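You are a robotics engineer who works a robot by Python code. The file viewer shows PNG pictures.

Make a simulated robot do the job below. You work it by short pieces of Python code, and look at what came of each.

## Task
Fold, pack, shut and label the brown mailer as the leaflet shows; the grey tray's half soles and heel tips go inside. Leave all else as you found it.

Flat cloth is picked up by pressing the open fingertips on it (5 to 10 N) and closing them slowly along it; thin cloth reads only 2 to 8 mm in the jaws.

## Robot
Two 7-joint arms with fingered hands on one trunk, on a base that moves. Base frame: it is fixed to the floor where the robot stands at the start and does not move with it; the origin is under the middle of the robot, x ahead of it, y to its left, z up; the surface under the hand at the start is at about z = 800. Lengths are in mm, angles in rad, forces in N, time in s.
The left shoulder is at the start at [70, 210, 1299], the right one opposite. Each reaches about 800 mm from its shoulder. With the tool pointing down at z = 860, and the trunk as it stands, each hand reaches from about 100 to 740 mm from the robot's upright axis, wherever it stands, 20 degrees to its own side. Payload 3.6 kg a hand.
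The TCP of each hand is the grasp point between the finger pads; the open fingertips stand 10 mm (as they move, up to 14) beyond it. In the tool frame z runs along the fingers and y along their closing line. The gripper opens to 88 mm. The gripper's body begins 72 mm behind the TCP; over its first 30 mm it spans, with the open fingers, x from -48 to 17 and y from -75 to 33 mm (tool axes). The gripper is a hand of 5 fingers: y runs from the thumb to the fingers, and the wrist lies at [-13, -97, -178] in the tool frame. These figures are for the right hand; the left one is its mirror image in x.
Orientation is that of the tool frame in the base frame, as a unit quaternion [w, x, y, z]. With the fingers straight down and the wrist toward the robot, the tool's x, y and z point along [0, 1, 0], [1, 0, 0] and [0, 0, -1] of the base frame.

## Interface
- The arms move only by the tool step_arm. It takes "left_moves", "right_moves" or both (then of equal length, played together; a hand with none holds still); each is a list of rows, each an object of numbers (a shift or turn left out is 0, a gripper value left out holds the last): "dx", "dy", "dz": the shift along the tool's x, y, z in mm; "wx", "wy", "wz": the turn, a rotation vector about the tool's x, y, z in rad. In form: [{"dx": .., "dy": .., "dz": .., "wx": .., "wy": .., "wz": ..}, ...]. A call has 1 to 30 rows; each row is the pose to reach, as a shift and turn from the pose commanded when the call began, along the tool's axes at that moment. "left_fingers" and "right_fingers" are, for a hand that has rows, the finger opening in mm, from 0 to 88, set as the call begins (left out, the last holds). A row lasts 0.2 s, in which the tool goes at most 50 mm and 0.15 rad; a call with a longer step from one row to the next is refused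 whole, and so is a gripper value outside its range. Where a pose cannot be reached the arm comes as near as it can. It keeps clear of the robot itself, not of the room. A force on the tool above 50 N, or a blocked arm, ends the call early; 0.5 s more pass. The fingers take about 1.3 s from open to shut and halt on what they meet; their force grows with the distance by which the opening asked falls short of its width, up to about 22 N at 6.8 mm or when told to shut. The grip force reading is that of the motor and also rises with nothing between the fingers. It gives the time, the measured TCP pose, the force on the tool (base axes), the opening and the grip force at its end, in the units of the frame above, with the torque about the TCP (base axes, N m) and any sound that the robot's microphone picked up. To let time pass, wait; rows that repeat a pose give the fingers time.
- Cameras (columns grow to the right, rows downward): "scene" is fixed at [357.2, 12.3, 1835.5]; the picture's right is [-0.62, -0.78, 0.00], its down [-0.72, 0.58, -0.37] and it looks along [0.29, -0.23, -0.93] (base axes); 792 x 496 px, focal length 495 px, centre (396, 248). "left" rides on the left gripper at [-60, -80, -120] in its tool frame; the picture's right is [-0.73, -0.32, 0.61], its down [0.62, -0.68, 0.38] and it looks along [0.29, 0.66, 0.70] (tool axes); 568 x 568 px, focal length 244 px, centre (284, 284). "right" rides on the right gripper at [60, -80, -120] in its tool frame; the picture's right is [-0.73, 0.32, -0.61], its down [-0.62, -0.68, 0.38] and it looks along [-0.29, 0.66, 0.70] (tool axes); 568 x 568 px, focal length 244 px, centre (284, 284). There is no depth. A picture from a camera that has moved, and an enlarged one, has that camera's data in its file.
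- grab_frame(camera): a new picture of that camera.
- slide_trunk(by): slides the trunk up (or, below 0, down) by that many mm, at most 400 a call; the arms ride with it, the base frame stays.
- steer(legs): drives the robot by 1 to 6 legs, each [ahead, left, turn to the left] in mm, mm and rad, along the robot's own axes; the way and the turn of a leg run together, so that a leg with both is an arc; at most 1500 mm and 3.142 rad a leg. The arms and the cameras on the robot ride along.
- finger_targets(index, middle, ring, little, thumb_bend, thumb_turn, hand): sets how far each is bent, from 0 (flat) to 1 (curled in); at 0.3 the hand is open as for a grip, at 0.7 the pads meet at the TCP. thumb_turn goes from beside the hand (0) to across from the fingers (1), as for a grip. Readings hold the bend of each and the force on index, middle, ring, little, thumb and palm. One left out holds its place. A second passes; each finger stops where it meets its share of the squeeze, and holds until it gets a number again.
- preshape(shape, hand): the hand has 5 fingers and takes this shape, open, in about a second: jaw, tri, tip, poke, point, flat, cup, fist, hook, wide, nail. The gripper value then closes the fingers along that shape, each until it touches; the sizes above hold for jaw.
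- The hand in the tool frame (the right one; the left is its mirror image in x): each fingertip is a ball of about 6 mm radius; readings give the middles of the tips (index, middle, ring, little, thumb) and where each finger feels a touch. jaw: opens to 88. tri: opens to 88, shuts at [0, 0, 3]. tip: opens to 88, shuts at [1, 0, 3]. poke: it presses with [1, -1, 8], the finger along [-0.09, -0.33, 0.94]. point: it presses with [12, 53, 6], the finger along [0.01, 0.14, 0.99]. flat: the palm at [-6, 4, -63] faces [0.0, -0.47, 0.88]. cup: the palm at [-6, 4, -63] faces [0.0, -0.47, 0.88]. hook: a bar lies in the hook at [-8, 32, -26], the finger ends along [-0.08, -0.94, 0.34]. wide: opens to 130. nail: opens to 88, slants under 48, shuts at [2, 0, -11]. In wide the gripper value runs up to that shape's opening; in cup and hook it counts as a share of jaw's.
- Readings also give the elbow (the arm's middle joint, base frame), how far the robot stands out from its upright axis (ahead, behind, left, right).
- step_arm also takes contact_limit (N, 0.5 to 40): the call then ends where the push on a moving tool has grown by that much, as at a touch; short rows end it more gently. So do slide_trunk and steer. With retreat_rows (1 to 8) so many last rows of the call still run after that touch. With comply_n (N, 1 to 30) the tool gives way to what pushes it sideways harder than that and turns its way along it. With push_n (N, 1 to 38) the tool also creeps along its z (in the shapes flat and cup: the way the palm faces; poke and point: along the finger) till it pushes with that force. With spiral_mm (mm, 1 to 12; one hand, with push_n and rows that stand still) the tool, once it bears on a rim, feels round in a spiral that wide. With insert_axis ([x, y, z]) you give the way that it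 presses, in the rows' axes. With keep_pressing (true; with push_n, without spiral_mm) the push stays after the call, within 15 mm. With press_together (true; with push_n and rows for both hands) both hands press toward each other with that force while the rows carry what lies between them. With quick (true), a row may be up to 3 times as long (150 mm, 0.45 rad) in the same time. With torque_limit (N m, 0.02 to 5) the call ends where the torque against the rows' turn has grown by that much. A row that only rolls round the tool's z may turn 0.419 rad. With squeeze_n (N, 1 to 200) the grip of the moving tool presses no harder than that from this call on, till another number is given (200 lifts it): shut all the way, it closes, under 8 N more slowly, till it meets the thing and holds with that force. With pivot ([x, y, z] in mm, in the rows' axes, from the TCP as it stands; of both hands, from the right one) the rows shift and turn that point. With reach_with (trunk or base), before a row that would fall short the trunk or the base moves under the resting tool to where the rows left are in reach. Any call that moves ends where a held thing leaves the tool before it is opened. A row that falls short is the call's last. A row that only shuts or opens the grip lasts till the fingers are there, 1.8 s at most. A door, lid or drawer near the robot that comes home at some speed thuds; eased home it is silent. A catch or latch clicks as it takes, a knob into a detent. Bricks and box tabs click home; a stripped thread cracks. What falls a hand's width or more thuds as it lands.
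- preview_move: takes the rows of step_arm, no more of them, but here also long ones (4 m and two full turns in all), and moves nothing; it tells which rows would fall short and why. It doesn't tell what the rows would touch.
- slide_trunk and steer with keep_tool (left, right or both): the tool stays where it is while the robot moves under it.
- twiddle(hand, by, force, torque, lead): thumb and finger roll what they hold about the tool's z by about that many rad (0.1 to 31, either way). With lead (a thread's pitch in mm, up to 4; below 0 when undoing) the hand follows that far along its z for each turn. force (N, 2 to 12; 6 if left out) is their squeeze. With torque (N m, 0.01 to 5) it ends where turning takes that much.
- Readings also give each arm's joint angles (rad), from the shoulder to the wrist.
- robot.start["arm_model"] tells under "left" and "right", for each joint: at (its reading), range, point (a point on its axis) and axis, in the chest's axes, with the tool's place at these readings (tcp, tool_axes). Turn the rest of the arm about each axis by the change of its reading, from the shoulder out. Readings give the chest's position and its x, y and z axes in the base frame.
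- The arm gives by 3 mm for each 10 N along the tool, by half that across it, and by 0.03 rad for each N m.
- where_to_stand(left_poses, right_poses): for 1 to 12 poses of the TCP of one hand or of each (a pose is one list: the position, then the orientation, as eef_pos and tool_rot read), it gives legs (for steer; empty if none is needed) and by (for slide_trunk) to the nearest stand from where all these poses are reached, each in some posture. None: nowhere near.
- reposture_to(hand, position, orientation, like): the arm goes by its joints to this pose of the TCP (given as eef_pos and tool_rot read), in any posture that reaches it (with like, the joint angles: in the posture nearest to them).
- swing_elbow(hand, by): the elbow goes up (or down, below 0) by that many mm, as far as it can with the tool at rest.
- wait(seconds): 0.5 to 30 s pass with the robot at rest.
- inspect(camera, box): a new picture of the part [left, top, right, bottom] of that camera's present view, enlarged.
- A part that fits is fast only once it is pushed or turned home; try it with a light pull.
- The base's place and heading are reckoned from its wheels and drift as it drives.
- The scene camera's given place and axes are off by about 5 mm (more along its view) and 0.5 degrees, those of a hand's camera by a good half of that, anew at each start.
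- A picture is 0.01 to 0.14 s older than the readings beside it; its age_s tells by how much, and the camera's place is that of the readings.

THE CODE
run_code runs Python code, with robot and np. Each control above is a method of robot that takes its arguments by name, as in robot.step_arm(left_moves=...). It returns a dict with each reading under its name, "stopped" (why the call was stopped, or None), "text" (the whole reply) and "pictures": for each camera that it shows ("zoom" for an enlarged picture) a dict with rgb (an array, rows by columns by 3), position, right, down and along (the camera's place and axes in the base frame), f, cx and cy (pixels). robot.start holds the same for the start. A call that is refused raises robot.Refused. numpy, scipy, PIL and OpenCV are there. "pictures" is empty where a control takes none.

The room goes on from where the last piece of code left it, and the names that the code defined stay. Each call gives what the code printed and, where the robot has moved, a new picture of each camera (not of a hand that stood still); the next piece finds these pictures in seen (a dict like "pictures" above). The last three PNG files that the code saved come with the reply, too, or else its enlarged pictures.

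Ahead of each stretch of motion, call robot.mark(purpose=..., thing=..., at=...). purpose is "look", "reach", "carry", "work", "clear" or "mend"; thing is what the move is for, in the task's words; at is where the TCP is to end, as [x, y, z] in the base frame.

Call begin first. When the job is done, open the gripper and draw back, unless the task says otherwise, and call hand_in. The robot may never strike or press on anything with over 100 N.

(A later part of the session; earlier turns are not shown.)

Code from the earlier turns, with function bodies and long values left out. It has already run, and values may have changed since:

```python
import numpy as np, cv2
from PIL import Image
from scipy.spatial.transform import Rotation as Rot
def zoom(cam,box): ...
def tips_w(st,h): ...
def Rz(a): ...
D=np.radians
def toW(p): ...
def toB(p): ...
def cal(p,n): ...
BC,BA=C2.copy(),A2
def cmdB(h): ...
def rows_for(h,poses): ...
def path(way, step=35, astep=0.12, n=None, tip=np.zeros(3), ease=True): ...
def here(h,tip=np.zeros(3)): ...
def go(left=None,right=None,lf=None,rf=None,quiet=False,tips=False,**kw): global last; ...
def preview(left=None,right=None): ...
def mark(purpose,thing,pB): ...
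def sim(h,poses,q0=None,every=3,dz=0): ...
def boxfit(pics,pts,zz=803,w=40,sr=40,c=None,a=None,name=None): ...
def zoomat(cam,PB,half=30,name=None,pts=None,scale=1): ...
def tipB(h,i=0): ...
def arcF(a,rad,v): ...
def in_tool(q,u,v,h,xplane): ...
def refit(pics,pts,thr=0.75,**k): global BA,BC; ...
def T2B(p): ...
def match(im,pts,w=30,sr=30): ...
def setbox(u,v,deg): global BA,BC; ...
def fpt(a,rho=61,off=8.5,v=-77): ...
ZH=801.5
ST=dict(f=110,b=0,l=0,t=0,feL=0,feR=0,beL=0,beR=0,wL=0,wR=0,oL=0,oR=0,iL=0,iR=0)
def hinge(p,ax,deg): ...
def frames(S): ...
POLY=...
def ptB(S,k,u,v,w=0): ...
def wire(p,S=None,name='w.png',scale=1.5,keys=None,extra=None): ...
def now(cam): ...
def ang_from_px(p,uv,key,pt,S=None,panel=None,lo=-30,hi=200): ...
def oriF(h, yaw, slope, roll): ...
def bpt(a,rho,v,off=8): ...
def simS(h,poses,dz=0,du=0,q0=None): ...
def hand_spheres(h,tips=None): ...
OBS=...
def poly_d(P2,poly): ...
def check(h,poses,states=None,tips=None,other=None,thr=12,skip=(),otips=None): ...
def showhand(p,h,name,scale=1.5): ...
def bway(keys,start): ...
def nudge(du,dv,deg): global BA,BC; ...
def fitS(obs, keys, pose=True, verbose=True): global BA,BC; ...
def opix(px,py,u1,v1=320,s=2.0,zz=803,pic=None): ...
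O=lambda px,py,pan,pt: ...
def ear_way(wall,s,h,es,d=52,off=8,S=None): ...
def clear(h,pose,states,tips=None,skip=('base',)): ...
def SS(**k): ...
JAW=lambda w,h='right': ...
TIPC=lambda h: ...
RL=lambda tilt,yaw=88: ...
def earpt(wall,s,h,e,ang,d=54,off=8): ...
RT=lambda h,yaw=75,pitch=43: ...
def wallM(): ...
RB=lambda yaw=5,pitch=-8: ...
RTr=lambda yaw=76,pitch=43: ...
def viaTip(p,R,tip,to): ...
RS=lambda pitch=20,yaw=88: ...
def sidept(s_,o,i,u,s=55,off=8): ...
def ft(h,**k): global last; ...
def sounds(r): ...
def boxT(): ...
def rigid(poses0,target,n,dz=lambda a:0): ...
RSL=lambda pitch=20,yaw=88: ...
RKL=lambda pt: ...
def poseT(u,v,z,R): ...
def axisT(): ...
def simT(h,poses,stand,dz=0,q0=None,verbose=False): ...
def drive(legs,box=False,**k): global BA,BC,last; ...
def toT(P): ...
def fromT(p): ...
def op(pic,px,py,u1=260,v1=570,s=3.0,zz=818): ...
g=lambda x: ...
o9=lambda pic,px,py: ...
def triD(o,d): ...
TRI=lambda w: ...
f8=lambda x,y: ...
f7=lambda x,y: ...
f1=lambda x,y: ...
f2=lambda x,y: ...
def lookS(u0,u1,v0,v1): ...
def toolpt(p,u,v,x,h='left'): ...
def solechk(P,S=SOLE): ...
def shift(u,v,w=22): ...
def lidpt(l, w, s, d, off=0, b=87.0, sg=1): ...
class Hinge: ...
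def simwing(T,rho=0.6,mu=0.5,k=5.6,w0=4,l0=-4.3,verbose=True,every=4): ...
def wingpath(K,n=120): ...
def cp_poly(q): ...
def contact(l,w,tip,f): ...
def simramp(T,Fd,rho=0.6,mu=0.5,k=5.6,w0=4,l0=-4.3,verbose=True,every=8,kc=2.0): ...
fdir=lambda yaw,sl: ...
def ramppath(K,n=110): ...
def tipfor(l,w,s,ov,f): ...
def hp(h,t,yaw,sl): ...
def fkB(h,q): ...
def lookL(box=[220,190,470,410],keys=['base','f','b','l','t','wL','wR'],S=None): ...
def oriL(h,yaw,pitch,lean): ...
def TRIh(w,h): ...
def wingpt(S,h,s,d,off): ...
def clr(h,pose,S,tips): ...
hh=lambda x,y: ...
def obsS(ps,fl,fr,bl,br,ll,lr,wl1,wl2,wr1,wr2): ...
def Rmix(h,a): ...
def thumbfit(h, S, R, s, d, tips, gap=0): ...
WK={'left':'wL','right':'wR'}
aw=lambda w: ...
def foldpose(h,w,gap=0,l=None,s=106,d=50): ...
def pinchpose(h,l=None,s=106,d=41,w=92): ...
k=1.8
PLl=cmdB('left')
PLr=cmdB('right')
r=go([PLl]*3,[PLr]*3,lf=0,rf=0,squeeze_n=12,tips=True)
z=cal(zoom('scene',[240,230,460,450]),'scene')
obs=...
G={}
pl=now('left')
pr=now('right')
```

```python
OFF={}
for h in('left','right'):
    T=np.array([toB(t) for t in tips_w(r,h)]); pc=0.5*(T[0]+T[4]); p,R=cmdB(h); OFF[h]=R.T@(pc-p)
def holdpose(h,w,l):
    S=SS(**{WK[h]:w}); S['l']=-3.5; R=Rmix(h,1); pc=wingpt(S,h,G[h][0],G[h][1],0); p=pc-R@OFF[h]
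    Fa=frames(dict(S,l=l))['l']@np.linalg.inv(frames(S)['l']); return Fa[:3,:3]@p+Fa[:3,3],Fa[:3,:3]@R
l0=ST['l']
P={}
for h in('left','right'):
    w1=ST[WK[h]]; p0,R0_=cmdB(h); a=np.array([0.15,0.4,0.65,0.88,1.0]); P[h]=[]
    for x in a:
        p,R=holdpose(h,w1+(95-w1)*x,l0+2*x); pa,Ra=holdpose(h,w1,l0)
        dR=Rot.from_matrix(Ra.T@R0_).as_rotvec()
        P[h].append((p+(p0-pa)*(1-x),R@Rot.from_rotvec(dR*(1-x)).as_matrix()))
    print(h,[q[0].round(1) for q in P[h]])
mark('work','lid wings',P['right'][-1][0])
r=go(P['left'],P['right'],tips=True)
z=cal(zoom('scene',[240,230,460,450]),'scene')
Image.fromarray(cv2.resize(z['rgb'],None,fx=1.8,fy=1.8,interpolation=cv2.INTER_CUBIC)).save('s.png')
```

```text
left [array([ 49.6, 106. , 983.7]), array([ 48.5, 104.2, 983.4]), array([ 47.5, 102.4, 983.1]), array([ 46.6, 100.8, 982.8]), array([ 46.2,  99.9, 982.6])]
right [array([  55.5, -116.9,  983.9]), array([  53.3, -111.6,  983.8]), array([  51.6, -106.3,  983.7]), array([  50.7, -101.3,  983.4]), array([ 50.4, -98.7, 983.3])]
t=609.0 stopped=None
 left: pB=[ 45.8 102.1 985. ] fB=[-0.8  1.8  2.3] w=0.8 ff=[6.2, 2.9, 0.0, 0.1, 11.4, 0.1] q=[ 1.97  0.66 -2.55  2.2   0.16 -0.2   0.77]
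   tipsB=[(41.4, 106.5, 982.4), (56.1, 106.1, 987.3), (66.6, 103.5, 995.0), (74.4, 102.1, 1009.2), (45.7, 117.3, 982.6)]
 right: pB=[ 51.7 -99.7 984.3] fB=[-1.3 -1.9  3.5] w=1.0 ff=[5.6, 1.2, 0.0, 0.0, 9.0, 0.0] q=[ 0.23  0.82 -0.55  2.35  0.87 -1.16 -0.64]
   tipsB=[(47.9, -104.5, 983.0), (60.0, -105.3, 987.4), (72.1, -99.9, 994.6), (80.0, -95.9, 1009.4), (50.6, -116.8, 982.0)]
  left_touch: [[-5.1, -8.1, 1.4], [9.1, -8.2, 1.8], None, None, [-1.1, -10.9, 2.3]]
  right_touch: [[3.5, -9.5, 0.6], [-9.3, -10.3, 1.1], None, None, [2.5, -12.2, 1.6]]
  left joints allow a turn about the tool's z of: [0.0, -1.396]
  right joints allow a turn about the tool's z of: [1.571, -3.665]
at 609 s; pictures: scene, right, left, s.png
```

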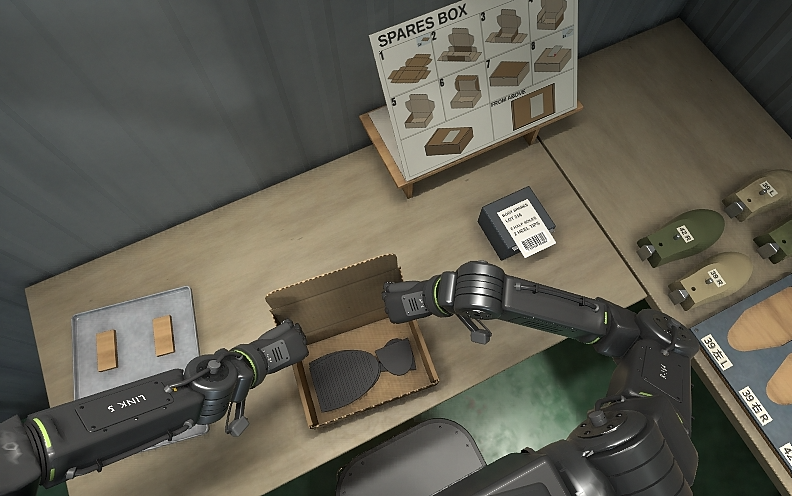

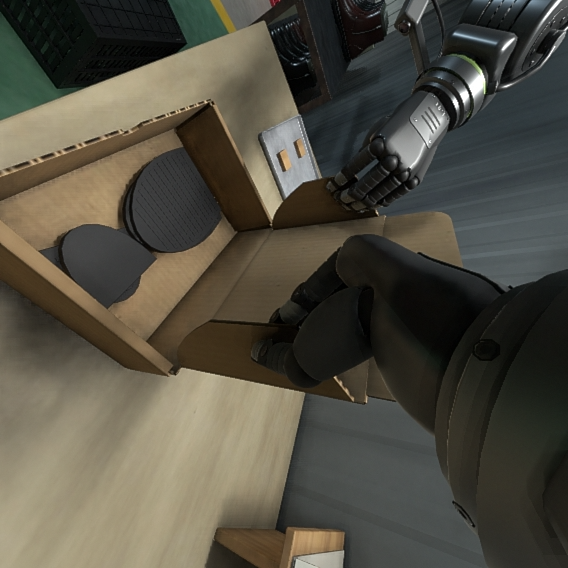

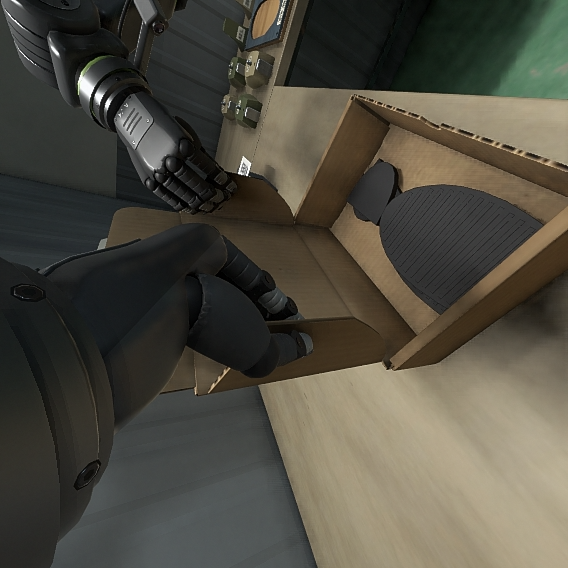

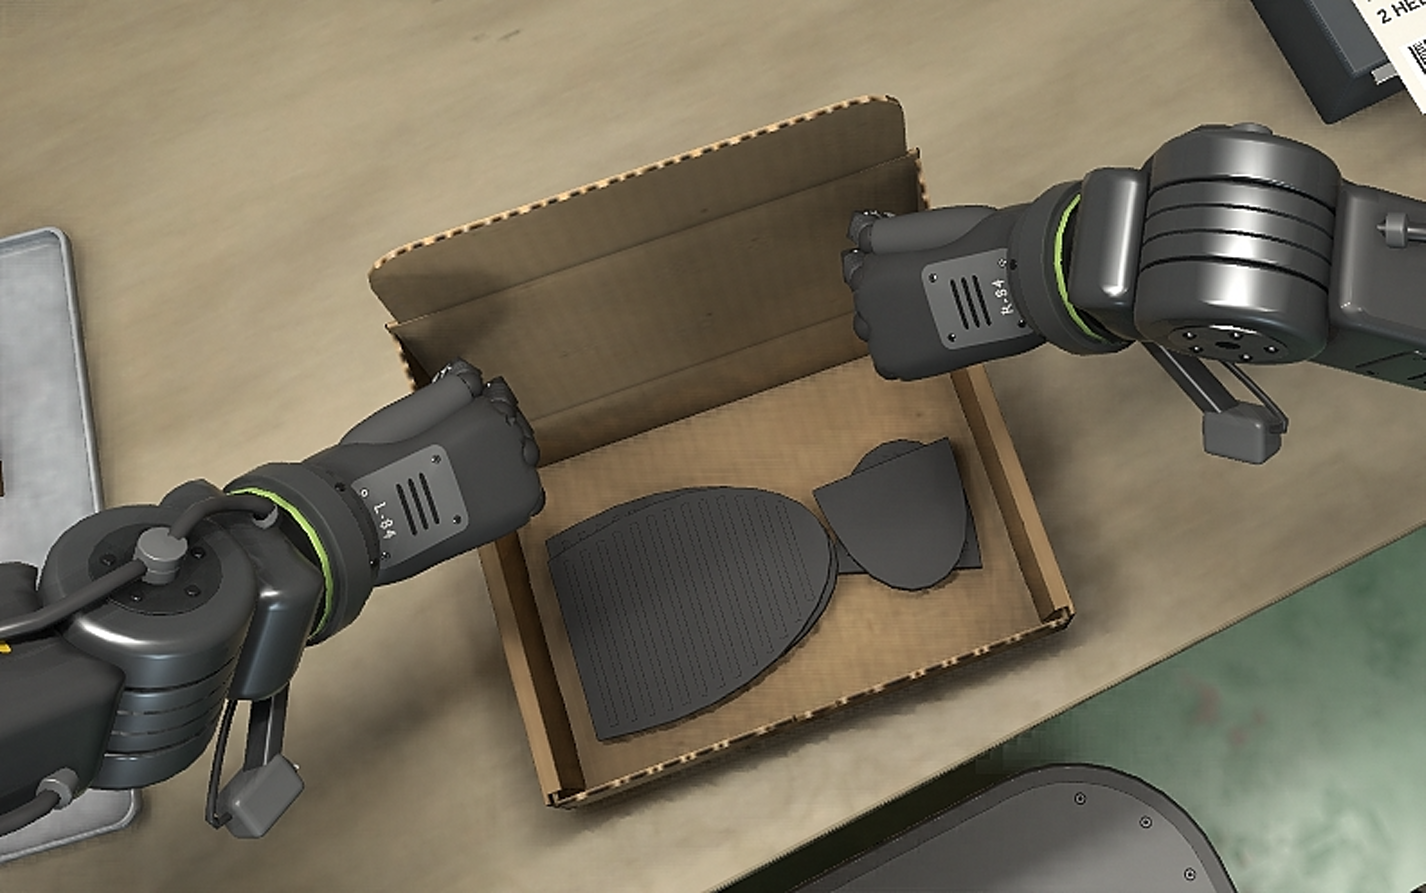

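```python
print(POLY['wL'],POLY['t'],POLY['f'])
ST.update(wL=94,wR=95,l=l0+2)
CL={h:[holdpose(h,95,l) for l in np.linspace(ST['l'],50,13)[1:]] for h in('left','right')}
preview(CL['left'],CL['right'])
for h in CL:
    print(CL[h][-1][0].round(1), CL[h][-1][1].round(2))
    check(h,CL[h],states=[SS(l=l) for l in np.linspace(ST['l'],50,13)[1:]],skip=('wL','wR'),other=CL['left' if h=='right' else 'right'],thr=20)
```

```text
[(155.5, 115), (157, 125), (163, 135), (172, 145), (186, 155.5), (203, 166), (222, 176), (283.5, 176), (305, 115)] [(311.7, -110), (357, -110), (371, -104), (376.5, -90), (376.5, 90), (371, 104), (357, 110), (311.7, 110)] [(-81.5, -122.7), (-152.2, -122.7), (-152.2, 122.7), (-81.5, 122.7)]
every row is in reach
left fingertips at the last pose, as now bent (base frame): [[535.0, 90.0, 903.0], [539.0, 88.0, 917.0], [539.0, 85.0, 930.0], [531.0, 87.0, 945.0], [540.0, 100.0, 907.0]]
right fingertips at the last pose, as now bent (base frame): [[470.0, -107.0, 907.0], [473.0, -109.0, 920.0], [476.0, -104.0, 934.0], [470.0, -98.0, 949.0], [469.0, -118.0, 909.0]]
[-27.4  99.9 907. ] [[ 0.2   0.    0.98]
 [ 0.   -1.    0.  ]
 [ 0.98  0.   -0.2 ]]
left 12 rows: {'l': (15.0, 11, 'little tip')}
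[-25.4 -98.7 910.8] [[-0.2   0.    0.98]
 [ 0.    1.    0.  ]
 [-0.98  0.   -0.2 ]]
right 12 rows: {'l': (11.2, 11, 'little tip'), 't': (19.0, 11, 'little')}
at 609 s; pictures: scene
```

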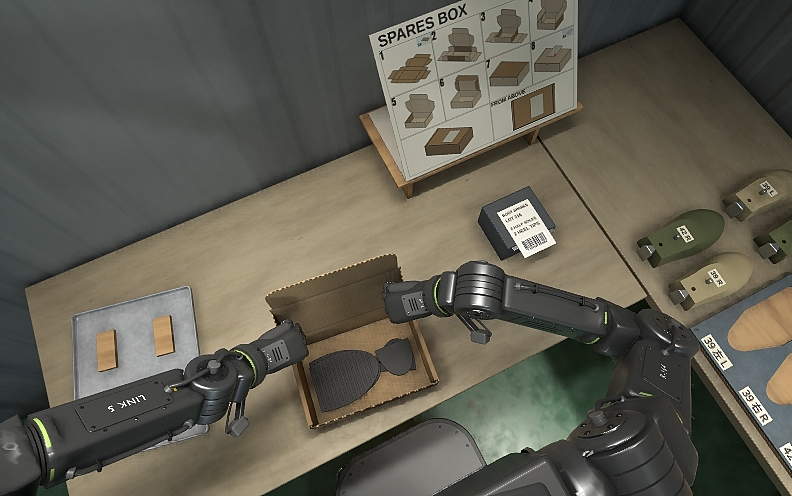

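```python
def flappt(S,v,d,off): return ptB(S,'t',311.7+d,v,-off)
def lidp(S,v,s,off): return ptB(S,'l',152.2+s,v,-off)
WJ=60
def thumbpose(S,v,d,pitch,yaw=15,w=WJ):
    R=oriL('left',yaw,0,pitch); T=JAW(w,'left'); return flappt(S,v,d,8.5)-R@T[4],R
for l,t,d,pi in[(50,0,56,0),(50,30,52,0),(50,60,46,0),(50,90,42,0),(50,106,40,0),(60,106,40,10),(72,106,40,22)]:
    S=SS(l=l,t=t); P_=thumbpose(S,20,d,pi); T=JAW(WJ,'left')
    print(l,t,P_[0].round(1),clr('left',P_,S,T))
qL=sim('left',CL['left'],every=4); qR=sim('right',CL['right'],every=4)
pL,RL=CL['left'][-1]
S=SS(l=50,t=0)
t0=thumbpose(S,20,56,0)
WL=path([(pL,RL),(pL-RL[:,2]*45,RL),(np.array([-110,160,960.]),oriL('left',75,0,65)),(np.array([-90,150,1040.]),oriL('left',40,0,25)),(t0[0]+[10,20,35],t0[1]),t0])
q2=sim('left',WL,q0=qL,every=3)
TK=[thumbpose(SS(l=l,t=t),20,d,pi) for l,t,d,pi in[(50,30,52,0),(50,60,46,0),(50,90,42,0),(50,106,40,0),(60,106,40,10),(72,106,40,22)]]
sim('left',TK,q0=q2,every=1)
print(robot.start['arm_model']['left'])
```

```text
50 0 [ -35.3   10.7 1024.9] {'fing': (-101.3, 'little', 't'), 'thumbtip': (0.0, 'thumb tip', 't'), 'thumb': (10.7, 'thumb', 't'), 'body': (67.4, 'palm', 't')}
50 30 [ -48.5   10.7 1000.3] {'fing': (-90.9, 'little', 't'), 'thumbtip': (0.0, 'thumb tip', 't'), 'thumb': (15.5, 'thumb', 't'), 'body': (68.1, 'palm', 't')}
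50 60 [-45.9  10.7 975. ] {'fing': (-56.4, 'ring', 'l'), 'thumbtip': (0.0, 'thumb tip', 't'), 'thumb': (16.4, 'thumb', 't'), 'body': (48.7, 'palm', 't')}
50 90 [-33.9  10.7 955.6] {'fing': (-50.8, 'little', 'l'), 'thumbtip': (-0.0, 'thumb tip', 't'), 'thumb': (12.7, 'thumb', 't'), 'body': (29.1, 'palm', 't')}
50 106 [-24.7  10.7 948.9] {'fing': (-52.0, 'little', 'l'), 'thumbtip': (-0.0, 'thumb tip', 't'), 'thumb': (9.1, 'thumb', 't'), 'body': (22.9, 'palm', 'l')}
60 106 [-36.4  10.7 928.8] {'fing': (-52.0, 'little', 'l'), 'thumbtip': (0.0, 'thumb tip', 't'), 'thumb': (9.1, 'thumb', 't'), 'body': (22.9, 'palm', 'l')}
72 106 [-45.5  10.7 902.6] {'fing': (-52.0, 'little', 'l'), 'thumbtip': (0.0, 'thumb tip', 't'), 'thumb': (9.1, 'thumb', 't'), 'body': (22.9, 'palm', 'l')}
0 [ 1.73  0.85 -2.3   2.25  0.51 -0.36  0.2 ] 0.0 0.0 elb [-124.  429. 1296.] wr [ -38.  197. 1141.]
4 [ 0.65  1.07 -1.39  2.38  0.18 -0.58 -0.29] 0.0 0.0 elb [-240.  456. 1146.] wr [-115.  197. 1090.]
8 [ 0.03  1.   -1.04  2.3  -0.58 -0.38 -0.14] 0.0 0.0 elb [-326.  434. 1093.] wr [-172.  197. 1018.]
11 [-0.55  0.53 -0.4   2.11 -1.26  0.18 -0.02] 0.0 0.0 elb [-452.  320. 1036.] wr [-199.  197.  955.]
0 [ 0.28  0.95 -0.72  2.4   0.74 -0.99 -0.52] 0.0 0.0 elb [-163. -455. 1099.] wr [ -34. -196. 1142.]
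4 [ 0.04  1.01 -0.86  2.49  0.03 -0.78 -0.33] 0.0 0.0 elb [-209. -471. 1099.] wr [-111. -196. 1092.]
8 [-0.26  0.93 -0.87  2.37 -0.79 -0.58 -0.07] 0.0 0.0 elb [-272. -463. 1081.] wr [-169. -196. 1021.]
11 [-0.27  0.88 -0.99  2.17 -1.52 -0.62  0.4 ] 0.0 0.0 elb [-281. -453. 1070.] wr [-197. -196.  959.]
0 [-0.65  0.53 -0.37  2.15 -1.14  0.19 -0.19] 0.0 0.0 elb [-474.  318. 1048.] wr [-223.  197.  958.]
3 [-0.89  0.66 -0.23  2.32 -0.75  0.18 -0.35] 0.0 0.0 elb [-510.  351. 1103.] wr [-268.  227.  993.]
6 [-1.05  0.82 -0.07  2.5  -0.48  0.03 -0.19] 0.1 0.0 elb [-511.  391. 1151.] wr [-275.  250. 1049.]
7 [-1.04  0.84 -0.07  2.51 -0.47 -0.01 -0.09] 12.8 0.03 elb [-506.  395. 1150.] wr [-271.  251. 1052.]
8 [-1.01  0.87 -0.07  2.51 -0.48 -0.05  0.06] 27.1 0.05 elb [-498.  401. 1149.] wr [-264.  253. 1054.]
9 [-0.97  0.92 -0.08  2.51 -0.53 -0.11  0.26] 40.9 0.08 elb [-483.  414. 1150.] wr [-254.  257. 1058.]
10 [-0.9   1.03 -0.12  2.51 -0.6  -0.19  0.52] 53.8 0.1 elb [-456.  435. 1157.] wr [-240.  261. 1063.]
11 [-0.79  1.18 -0.19  2.51 -0.63 -0.28  0.79] 64.9 0.12 elb [-416.  461. 1174.] wr [-222.  267. 1073.]
12 [-0.59  1.31 -0.31  2.51 -0.45 -0.35  0.87] 73.4 0.13 elb [-378.  478. 1192.] wr [-199.  272. 1087.]
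13 [-0.38  1.34 -0.39  2.51  0.01 -0.39  0.66] 78.5 0.13 elb [-358.  482. 1194.] wr [-172.  273. 1107.]
14 [-0.12  1.09 -0.42  2.51  0.52 -0.76  0.26] 85.5 0.13 elb [-341.  454. 1124.] wr [-135.  247. 1134.]
15 [ 0.08  0.57 -0.42  2.51  0.49 -1.41  0.11] 81.1 0.1 elb [-288.  350. 1018.] wr [-101.  187. 1174.]
16 [ 0.99  0.82 -1.34  2.51  0.52 -1.41  0.97] 62.3 0.09 elb [-146.  416. 1160.] wr [ -96.  131. 1203.]
17 [ 1.47  0.68 -1.75  2.51  0.62 -1.41  1.39] 39.1 0.06 elb [ -84.  389. 1249.] wr [-102.   98. 1220.]
18 [ 1.64  0.57 -1.85  2.51  0.71 -1.41  1.61] 18.4 0.03 elb [ -62.  363. 1290.] wr [-108.   80. 1231.]
19 [ 1.71  0.5  -1.88  2.51  0.79 -1.41  1.75] 3.0 0.01 elb [ -53.  345. 1310.] wr [-113.   68. 1237.]
21 [ 1.7   0.35 -2.01  2.48  0.68 -1.41  1.92] 0.0 0.0 elb [ -33.  306. 1305.] wr [-126.   48. 1203.]
0 [ 1.69  0.29 -2.12  2.48  0.59 -1.41  2.03] 0.0 0.0 elb [ -26.  289. 1300.] wr [-139.   48. 1178.]
1 [ 1.65  0.27 -2.19  2.43  0.51 -1.39  2.05] 0.1 0.0 elb [ -23.  283. 1286.] wr [-136.   48. 1153.]
2 [ 1.53  0.32 -2.15  2.37  0.45 -1.39  1.95] 0.0 0.0 elb [ -30.  299. 1252.] wr [-124.   48. 1134.]
3 [ 1.47  0.36 -2.11  2.33  0.43 -1.38  1.87] 0.0 0.0 elb [ -36.  309. 1234.] wr [-115.   48. 1127.]
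4 [ 1.78 -0.17 -2.57  2.34  0.33 -1.41  2.6 ] 0.1 0.0 elb [ -12.  159. 1318.] wr [-156.   48. 1088.]
5 [ 1.62 -0.01 -2.57  2.23  0.11 -1.41  2.4 ] 34.6 0.16 elb [  -9.  209. 1270.] wr [-138.   58. 1054.]
{'at': [-0.13561, 0.2351, -0.19548, 2.21482, 0.02566, -1.40604, 0.29932], 'range': [[-1.15192, 2.96706], [-0.40143, 2.56563], [-2.56563, 2.56563], [0.03491, 2.51327], [-2.86234, 2.86234], [-1.41372, 1.41372], [-3.00197, 3.00197]], 'point': [[67.9, 143.0, 0.2], [67.9, 210.9, 0.1], [56.0, 232.3, -88.6], [56.2, 276.8, -300.7], [149.3, 251.8, -285.3], [317.8, 194.2, -198.5], [351.0, 194.2, -242.4]], 'axis': [[0.0, -1.0, 0.0005], [0.991, -0.0001, -0.1336], [0.1299, -0.2325, 0.9639], [-0.2229, -0.9541, -0.2001], [-0.8506, 0.2907, -0.4382], [-0.2351, -0.9556, -0.1775], [-0.6035, 0.0004, 0.7973]], 'slides': [False, False, False, False, False, False, False], 'tcp': [415.0, 181.5, -376.2], 'tool_axes': [[0.0, 1.0, -0.0005], [1.0, 0.0, 0.0022], [0.0022, -0.0005, -1.0]]}
at 609 s; pictures: none, as the robot has not moved
```

```python
qn=np.array([-0.13561, 0.2351, -0.19548, 2.21482, 0.02566, -1.40604, 0.29932])
def tk(yaw,v=20): return [thumbpose(SS(l=l,t=t),v,d,pi,yaw) for l,t,d,pi in[(50,0,56,22),(50,0,56,22),(50,30,52,20),(50,60,46,14),(50,90,42,6),(50,106,40,0),(60,106,40,10),(72,106,40,22)]]
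for yaw in(0,15,30):
  for du in(-80,-130,-180):
    for dz in(0,80):
        print(yaw,end=' '); simS('left',tk(yaw),dz=dz,du=du,q0=qn)
print({k:(np.array(v[0]).round().tolist(),v[1]) for k,v in OBS.items()})
```

```text
0 left dz 0 du -80 err [4.61 0.02] min [-0.23 -0.4  -0.7   2.08 -0.67 -1.41  0.04] max [-0.13  0.06 -0.43  2.37 -0.48 -0.98  0.64]
0 left dz 80 du -80 err [0.04 0.  ] min [-0.23 -0.08 -0.74  1.82 -0.8  -1.32  0.41] max [-0.04  0.13 -0.57  2.21 -0.35 -0.82  0.93]
0 left dz 0 du -130 err [4.28 0.02] min [-0.07 -0.4  -0.68  1.91 -0.58 -1.41  0.07] max [ 0.05  0.04 -0.36  2.22 -0.4  -1.    0.64]
0 left dz 80 du -130 err [0.02 0.  ] min [-0.06 -0.03 -0.76  1.7  -0.7  -1.32  0.49] max [ 0.17  0.12 -0.62  2.07 -0.24 -0.84  0.95]
0 left dz 0 du -180 err [0.04 0.  ] min [ 0.11 -0.4  -0.69  1.71 -0.5  -1.41  0.11] max [ 0.24  0.04 -0.3   2.05 -0.32 -1.    0.69]
0 left dz 80 du -180 err [0. 0.] min [ 0.12 -0.02 -0.84  1.54 -0.61 -1.29  0.54] max [ 0.4   0.13 -0.64  1.92 -0.08 -0.86  1.03]
15 left dz 0 du -80 err [6.95 0.03] min [-0.2  -0.4  -0.69  2.09 -0.45 -1.41 -0.23] max [-0.1   0.12 -0.38  2.39 -0.26 -0.93  0.35]
15 left dz 80 du -80 err [0.03 0.  ] min [-0.17  0.08 -0.79  1.84 -0.6  -1.31  0.26] max [ 0.1   0.22 -0.68  2.23 -0.07 -0.75  0.69]
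15 left dz 0 du -130 err [5.83 0.02] min [-0.03 -0.4  -0.69  1.91 -0.36 -1.41 -0.2 ] max [ 0.1   0.11 -0.31  2.24 -0.18 -0.95  0.38]
15 left dz 80 du -130 err [0.01 0.  ] min [ 0.02  0.08 -0.88  1.72 -0.51 -1.26  0.29] max [ 0.33  0.24 -0.68  2.09  0.07 -0.79  0.78]
15 left dz 0 du -180 err [0.04 0.  ] min [ 0.28  0.01 -0.97  1.72 -0.26 -1.41  0.25] max [ 0.58  0.29 -0.64  2.07  0.24 -1.01  0.75]
15 left dz 80 du -180 err [0. 0.] min [ 0.21  0.08 -1.01  1.54 -0.42 -1.17  0.34] max [ 0.56  0.25 -0.68  1.93  0.22 -0.79  0.9 ]
30 left dz 0 du -80 err [0.03 0.  ] min [-0.05 -0.09 -1.46  2.08 -0.28 -1.41 -0.22] max [ 0.87  0.54 -0.61  2.39  0.48 -1.1   0.95]
30 left dz 80 du -80 err [0.01 0.  ] min [-0.06  0.19 -0.99  1.85 -0.41 -1.21  0.09] max [ 0.32  0.38 -0.73  2.24  0.23 -0.75  0.58]
30 left dz 0 du -130 err [0.02 0.  ] min [ 0.27  0.12 -1.47  1.9  -0.17 -1.4   0.09] max [ 0.99  0.51 -0.7   2.24  0.59 -1.03  0.93]
30 left dz 80 du -130 err [0. 0.] min [ 0.14  0.19 -1.09  1.72 -0.32 -1.12  0.12] max [ 0.53  0.37 -0.73  2.09  0.36 -0.74  0.66]
30 left dz 0 du -180 err [0. 0.] min [ 0.47  0.2  -1.46  1.7  -0.07 -1.32  0.22] max [ 1.08  0.46 -0.76  2.06  0.7  -0.93  0.91]
30 left dz 80 du -180 err [0. 0.] min [ 0.29  0.18 -1.15  1.52 -0.22 -1.07  0.15] max [ 0.68  0.33 -0.74  1.93  0.47 -0.69  0.68]
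{'table': ([[-213, -1500], [-213, 575], [392, 575], [392, -1500]], 800), 'tray': ([[244, 482], [196, 238], [-112, 305], [-60, 545]], 826), 'dispenser': ([[-50, -360], [150, -360], [150, -505], [-50, -505]], 895), 'stand': ([[215, -232], [400, -232], [400, -700], [215, -700]], 1250)}
at 609 s; pictures: none, as the robot has not moved
```

```python
ls=ST['l']+(26-ST['l'])*np.array([0.08,0.22,0.4,0.58,0.76,0.91,1.0])
CL={h:[holdpose(h,95,l) for l in ls] for h in('left','right')}
mark('work','lid',CL['right'][-1][0])
r=go(CL['left'],CL['right'],tips=True)
ST['l']=26
z=cal(zoom('scene',[240,230,460,450]),'scene')
wire(z,name='w.png',scale=1.8,keys=['l','t','oL','oR','f'])
```

```text
t=611.0 stopped=None
 left: pB=[ -4.5 100.8 951.2] fB=[0.7 2.2 1.3] w=0.0 ff=[7.1, 2.0, 0.0, 0.1, 10.9, 0.1] q=[ 1.22  1.   -2.17  2.38 -0.57 -0.68  0.47]
   tipsB=[(-7.0, 105.2, 946.8), (3.4, 104.8, 958.3), (8.7, 102.1, 970.1), (8.5, 100.6, 986.3), (-3.3, 116.0, 949.1)]
 right: pB=[ -0.2 -98.4 953.8] fB=[-1.6 -2.7  2.3] w=2.2 ff=[5.8, 1.6, 0.0, 0.1, 9.4, 0.0] q=[-0.35  0.79 -0.56  2.48 -0.03 -0.66 -0.68]
   tipsB=[(-2.8, -103.2, 950.8), (5.5, -104.1, 960.5), (12.5, -98.7, 972.8), (12.2, -94.8, 989.6), (0.0, -115.5, 951.2)]
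  left_touch: [[-4.8, -8.3, 0.8], [9.0, -9.5, 2.0], None, None, [-1.3, -11.2, 2.4]]
  right_touch: [[3.7, -8.9, 0.8], [-9.1, -9.9, 0.8], None, None, [0.6, -12.4, 2.4]]
  left joints allow a turn about the tool's z of: [2.618, -3.142]
  right joints allow a turn about the tool's z of: [1.222, -1.047]
at 611 s; pictures: scene, right, left, w.png
```

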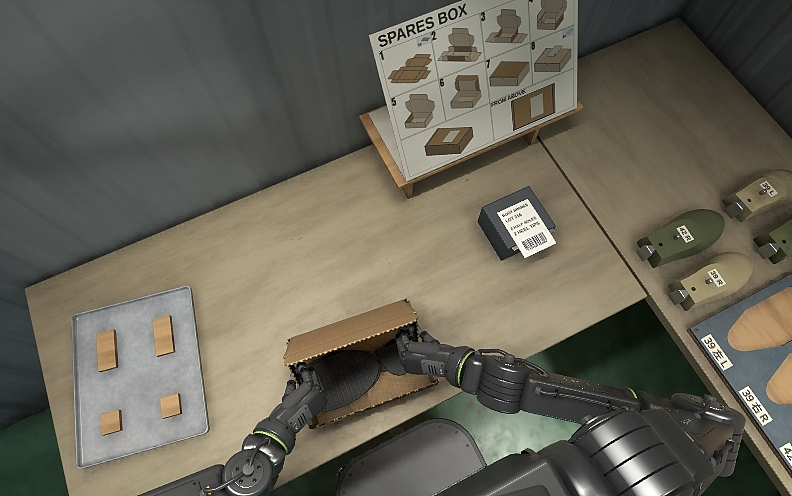

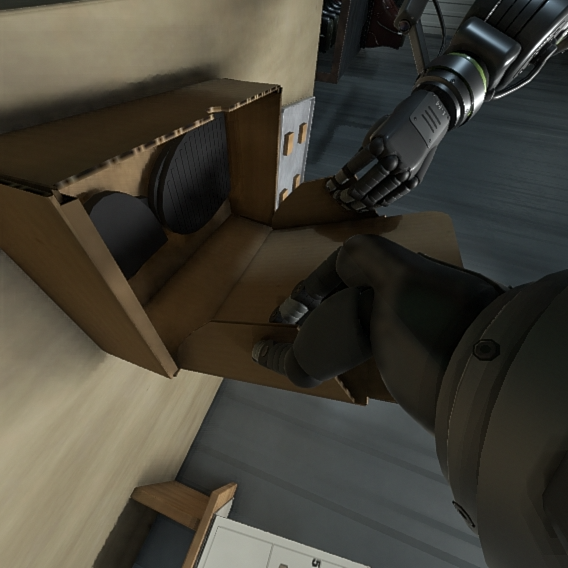

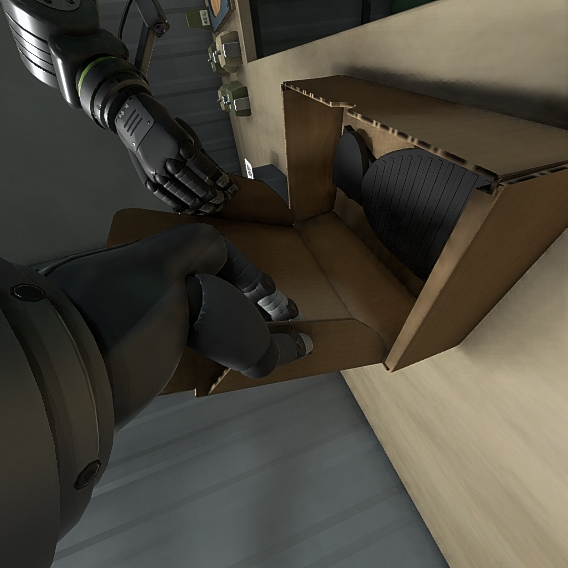

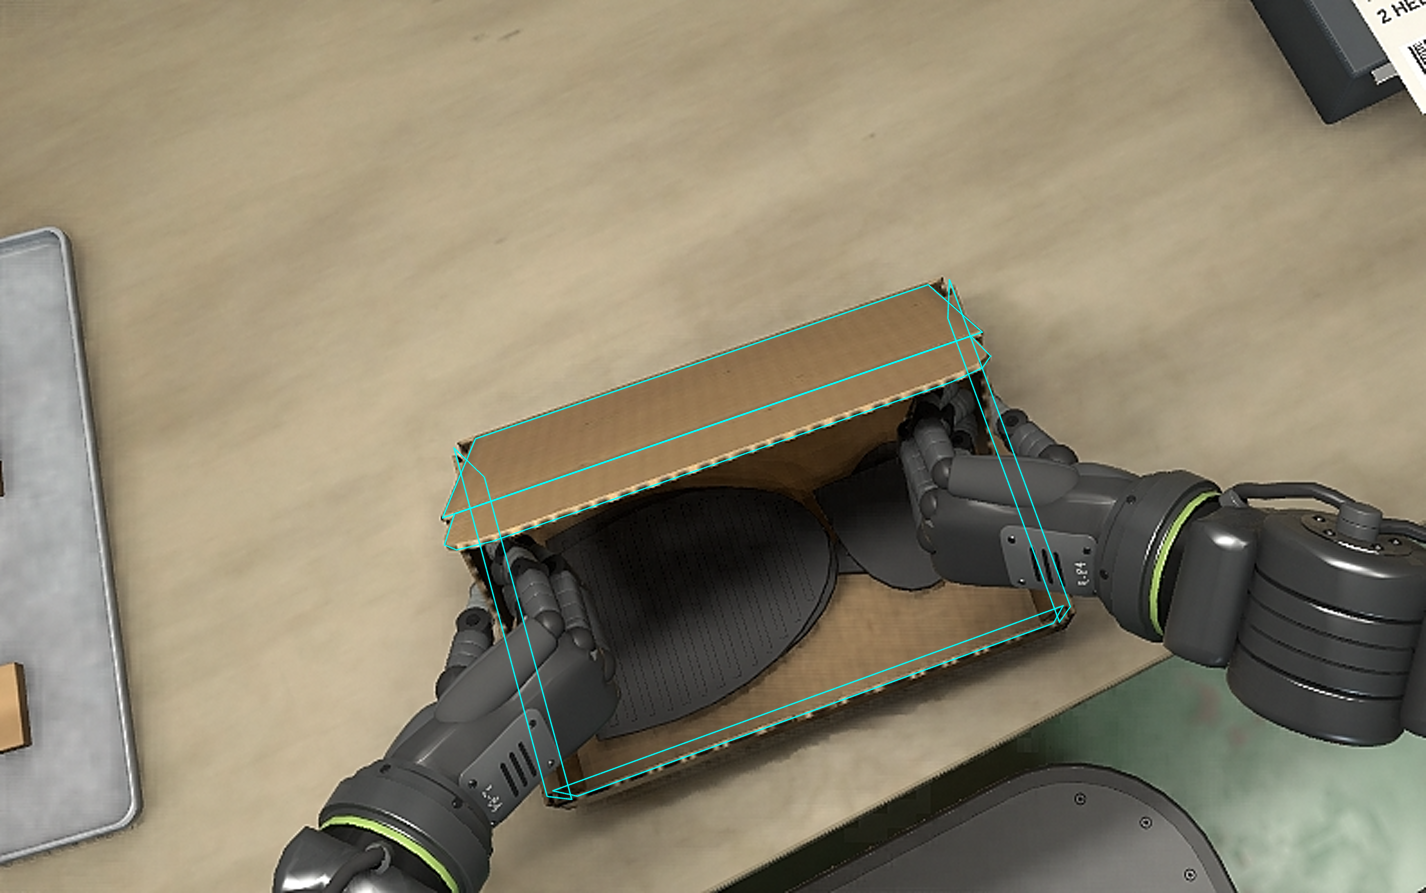

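```python
c0,a0=boxT(); tgt=(20.,c0[1]-8,a0)
n=14; tt=np.arange(1,n+1)/n
def ss(x): x=np.clip(x,0,1); return 3*x**2-2*x**3
CL={'left':[],'right':[]}
for x in tt:
    l=26+25*(0.5*min(x/0.55,1)+0.5*ss(x/0.55)); a=ss((x-0.25)/0.75)
    d=Rz(-D(a0))@np.r_[(np.array(tgt[:2])-c0)*a,0]
    for h in CL:
        p,R=holdpose(h,95,l); CL[h].append((p+d,R))
preview(CL['left'],CL['right'])
mark('work','lid',CL['right'][-1][0])
r=go(CL['left'],CL['right'],tips=True)
nudge(d[0],d[1],0); ST['l']=51
z=cal(zoom('scene',[210,190,430,410]),'scene')
wire(z,name='w.png',scale=1.8,keys=['l','t','oL','oR','f'])
```

```text
every row is in reach
left fingertips at the last pose, as now bent (base frame): [[630.0, 61.0, 901.0], [634.0, 60.0, 916.0], [633.0, 57.0, 929.0], [626.0, 59.0, 943.0], [635.0, 71.0, 905.0]]
right fingertips at the last pose, as now bent (base frame): [[564.0, -136.0, 905.0], [567.0, -138.0, 918.0], [570.0, -133.0, 932.0], [564.0, -126.0, 947.0], [563.0, -147.0, 907.0]]
t=614.4 stopped=None
 left: pB=[ 70.7 104.9 905.5] fB=[-2.2  2.6  2. ] w=0.0 ff=[6.8, 2.3, 0.0, 0.0, 11.3, 0.0] q=[ 0.94  0.83 -2.03  1.92 -1.31 -0.8   0.83]
   tipsB=[(70.5, 109.7, 901.6), (74.0, 109.8, 913.9), (74.5, 106.2, 928.2), (67.5, 104.8, 942.8), (72.6, 120.1, 904.0)]
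 right: pB=[ 73.8 -93.5 908.3] fB=[-0.1 -2.9  0.9] w=3.5 ff=[1.8, 0.0, 0.1, 0.0, 3.9, 0.0] q=[-0.37  0.49 -0.44  2.03 -0.5  -0.07 -0.71]
   tipsB=[(72.2, -98.4, 905.6), (77.7, -97.3, 916.7), (76.5, -94.6, 930.5), (69.9, -89.8, 946.0), (75.1, -111.4, 905.5)]
  left_touch: [[-4.0, -7.7, -0.4], [8.6, -9.5, 1.9], None, None, [0.4, -11.3, 1.8]]
  right_touch: [[3.2, -10.1, 0.1], None, None, None, [0.8, -12.1, 2.0]]
  left joints allow a turn about the tool's z of: [1.92, -2.967]
  right joints allow a turn about the tool's z of: [1.396, -1.396]
box in table frame [20.  -1.3] -6.71
at 614 s; pictures: scene, right, left, w.png
```

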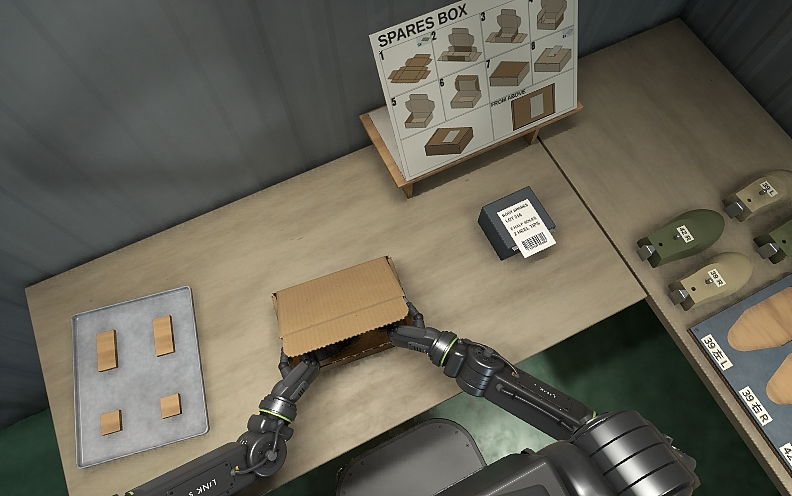

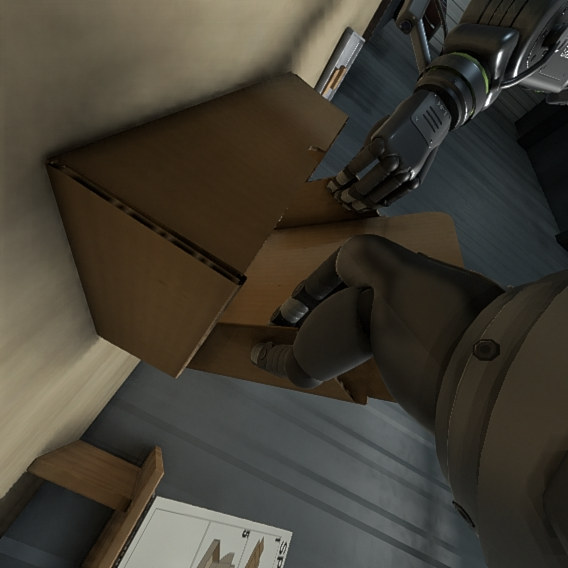

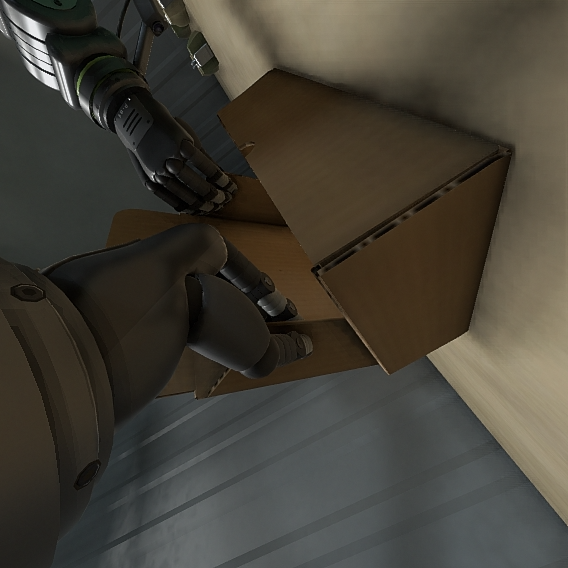

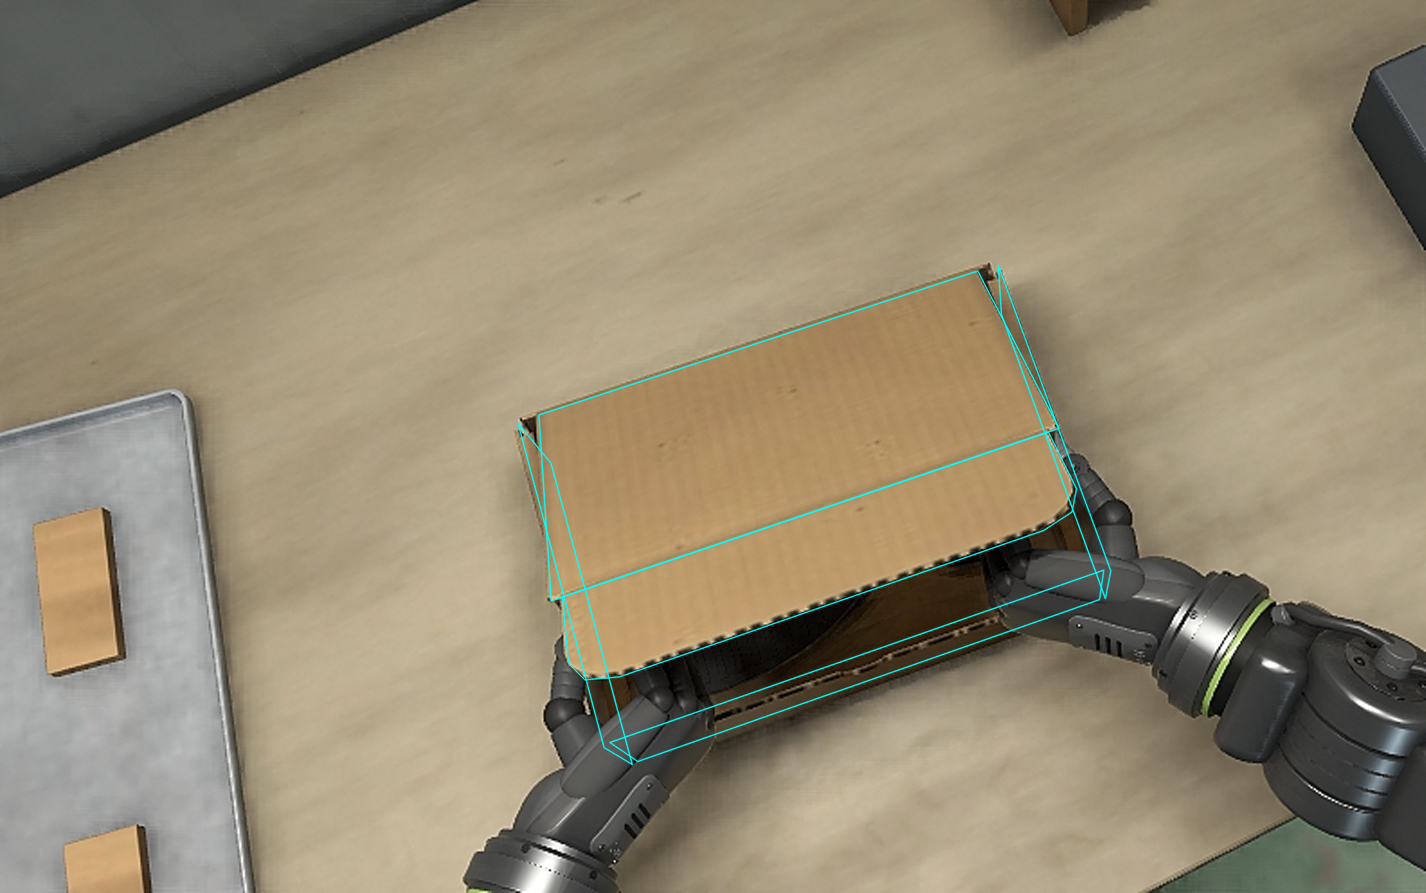

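```python
pl=now('left');pr=now('right')
pl2=dict(pl,rgb=g(pl['rgb']) if callable(g) else pl['rgb']);pr2=dict(pr,rgb=g(pr['rgb']))
wire(pl2,name='l.png',scale=1.8,keys=['l','t','oL','oR','f','wL','wR'])
wire(pr2,name='r.png',scale=1.8,keys=['l','t','oL','oR','f','wL','wR'])
Image.fromarray(cv2.resize(g(z['rgb']),None,fx=1.8,fy=1.8,interpolation=cv2.INTER_CUBIC)).save('s.png')
```

```text
at 614 s; pictures: l.png, r.png, s.png
```

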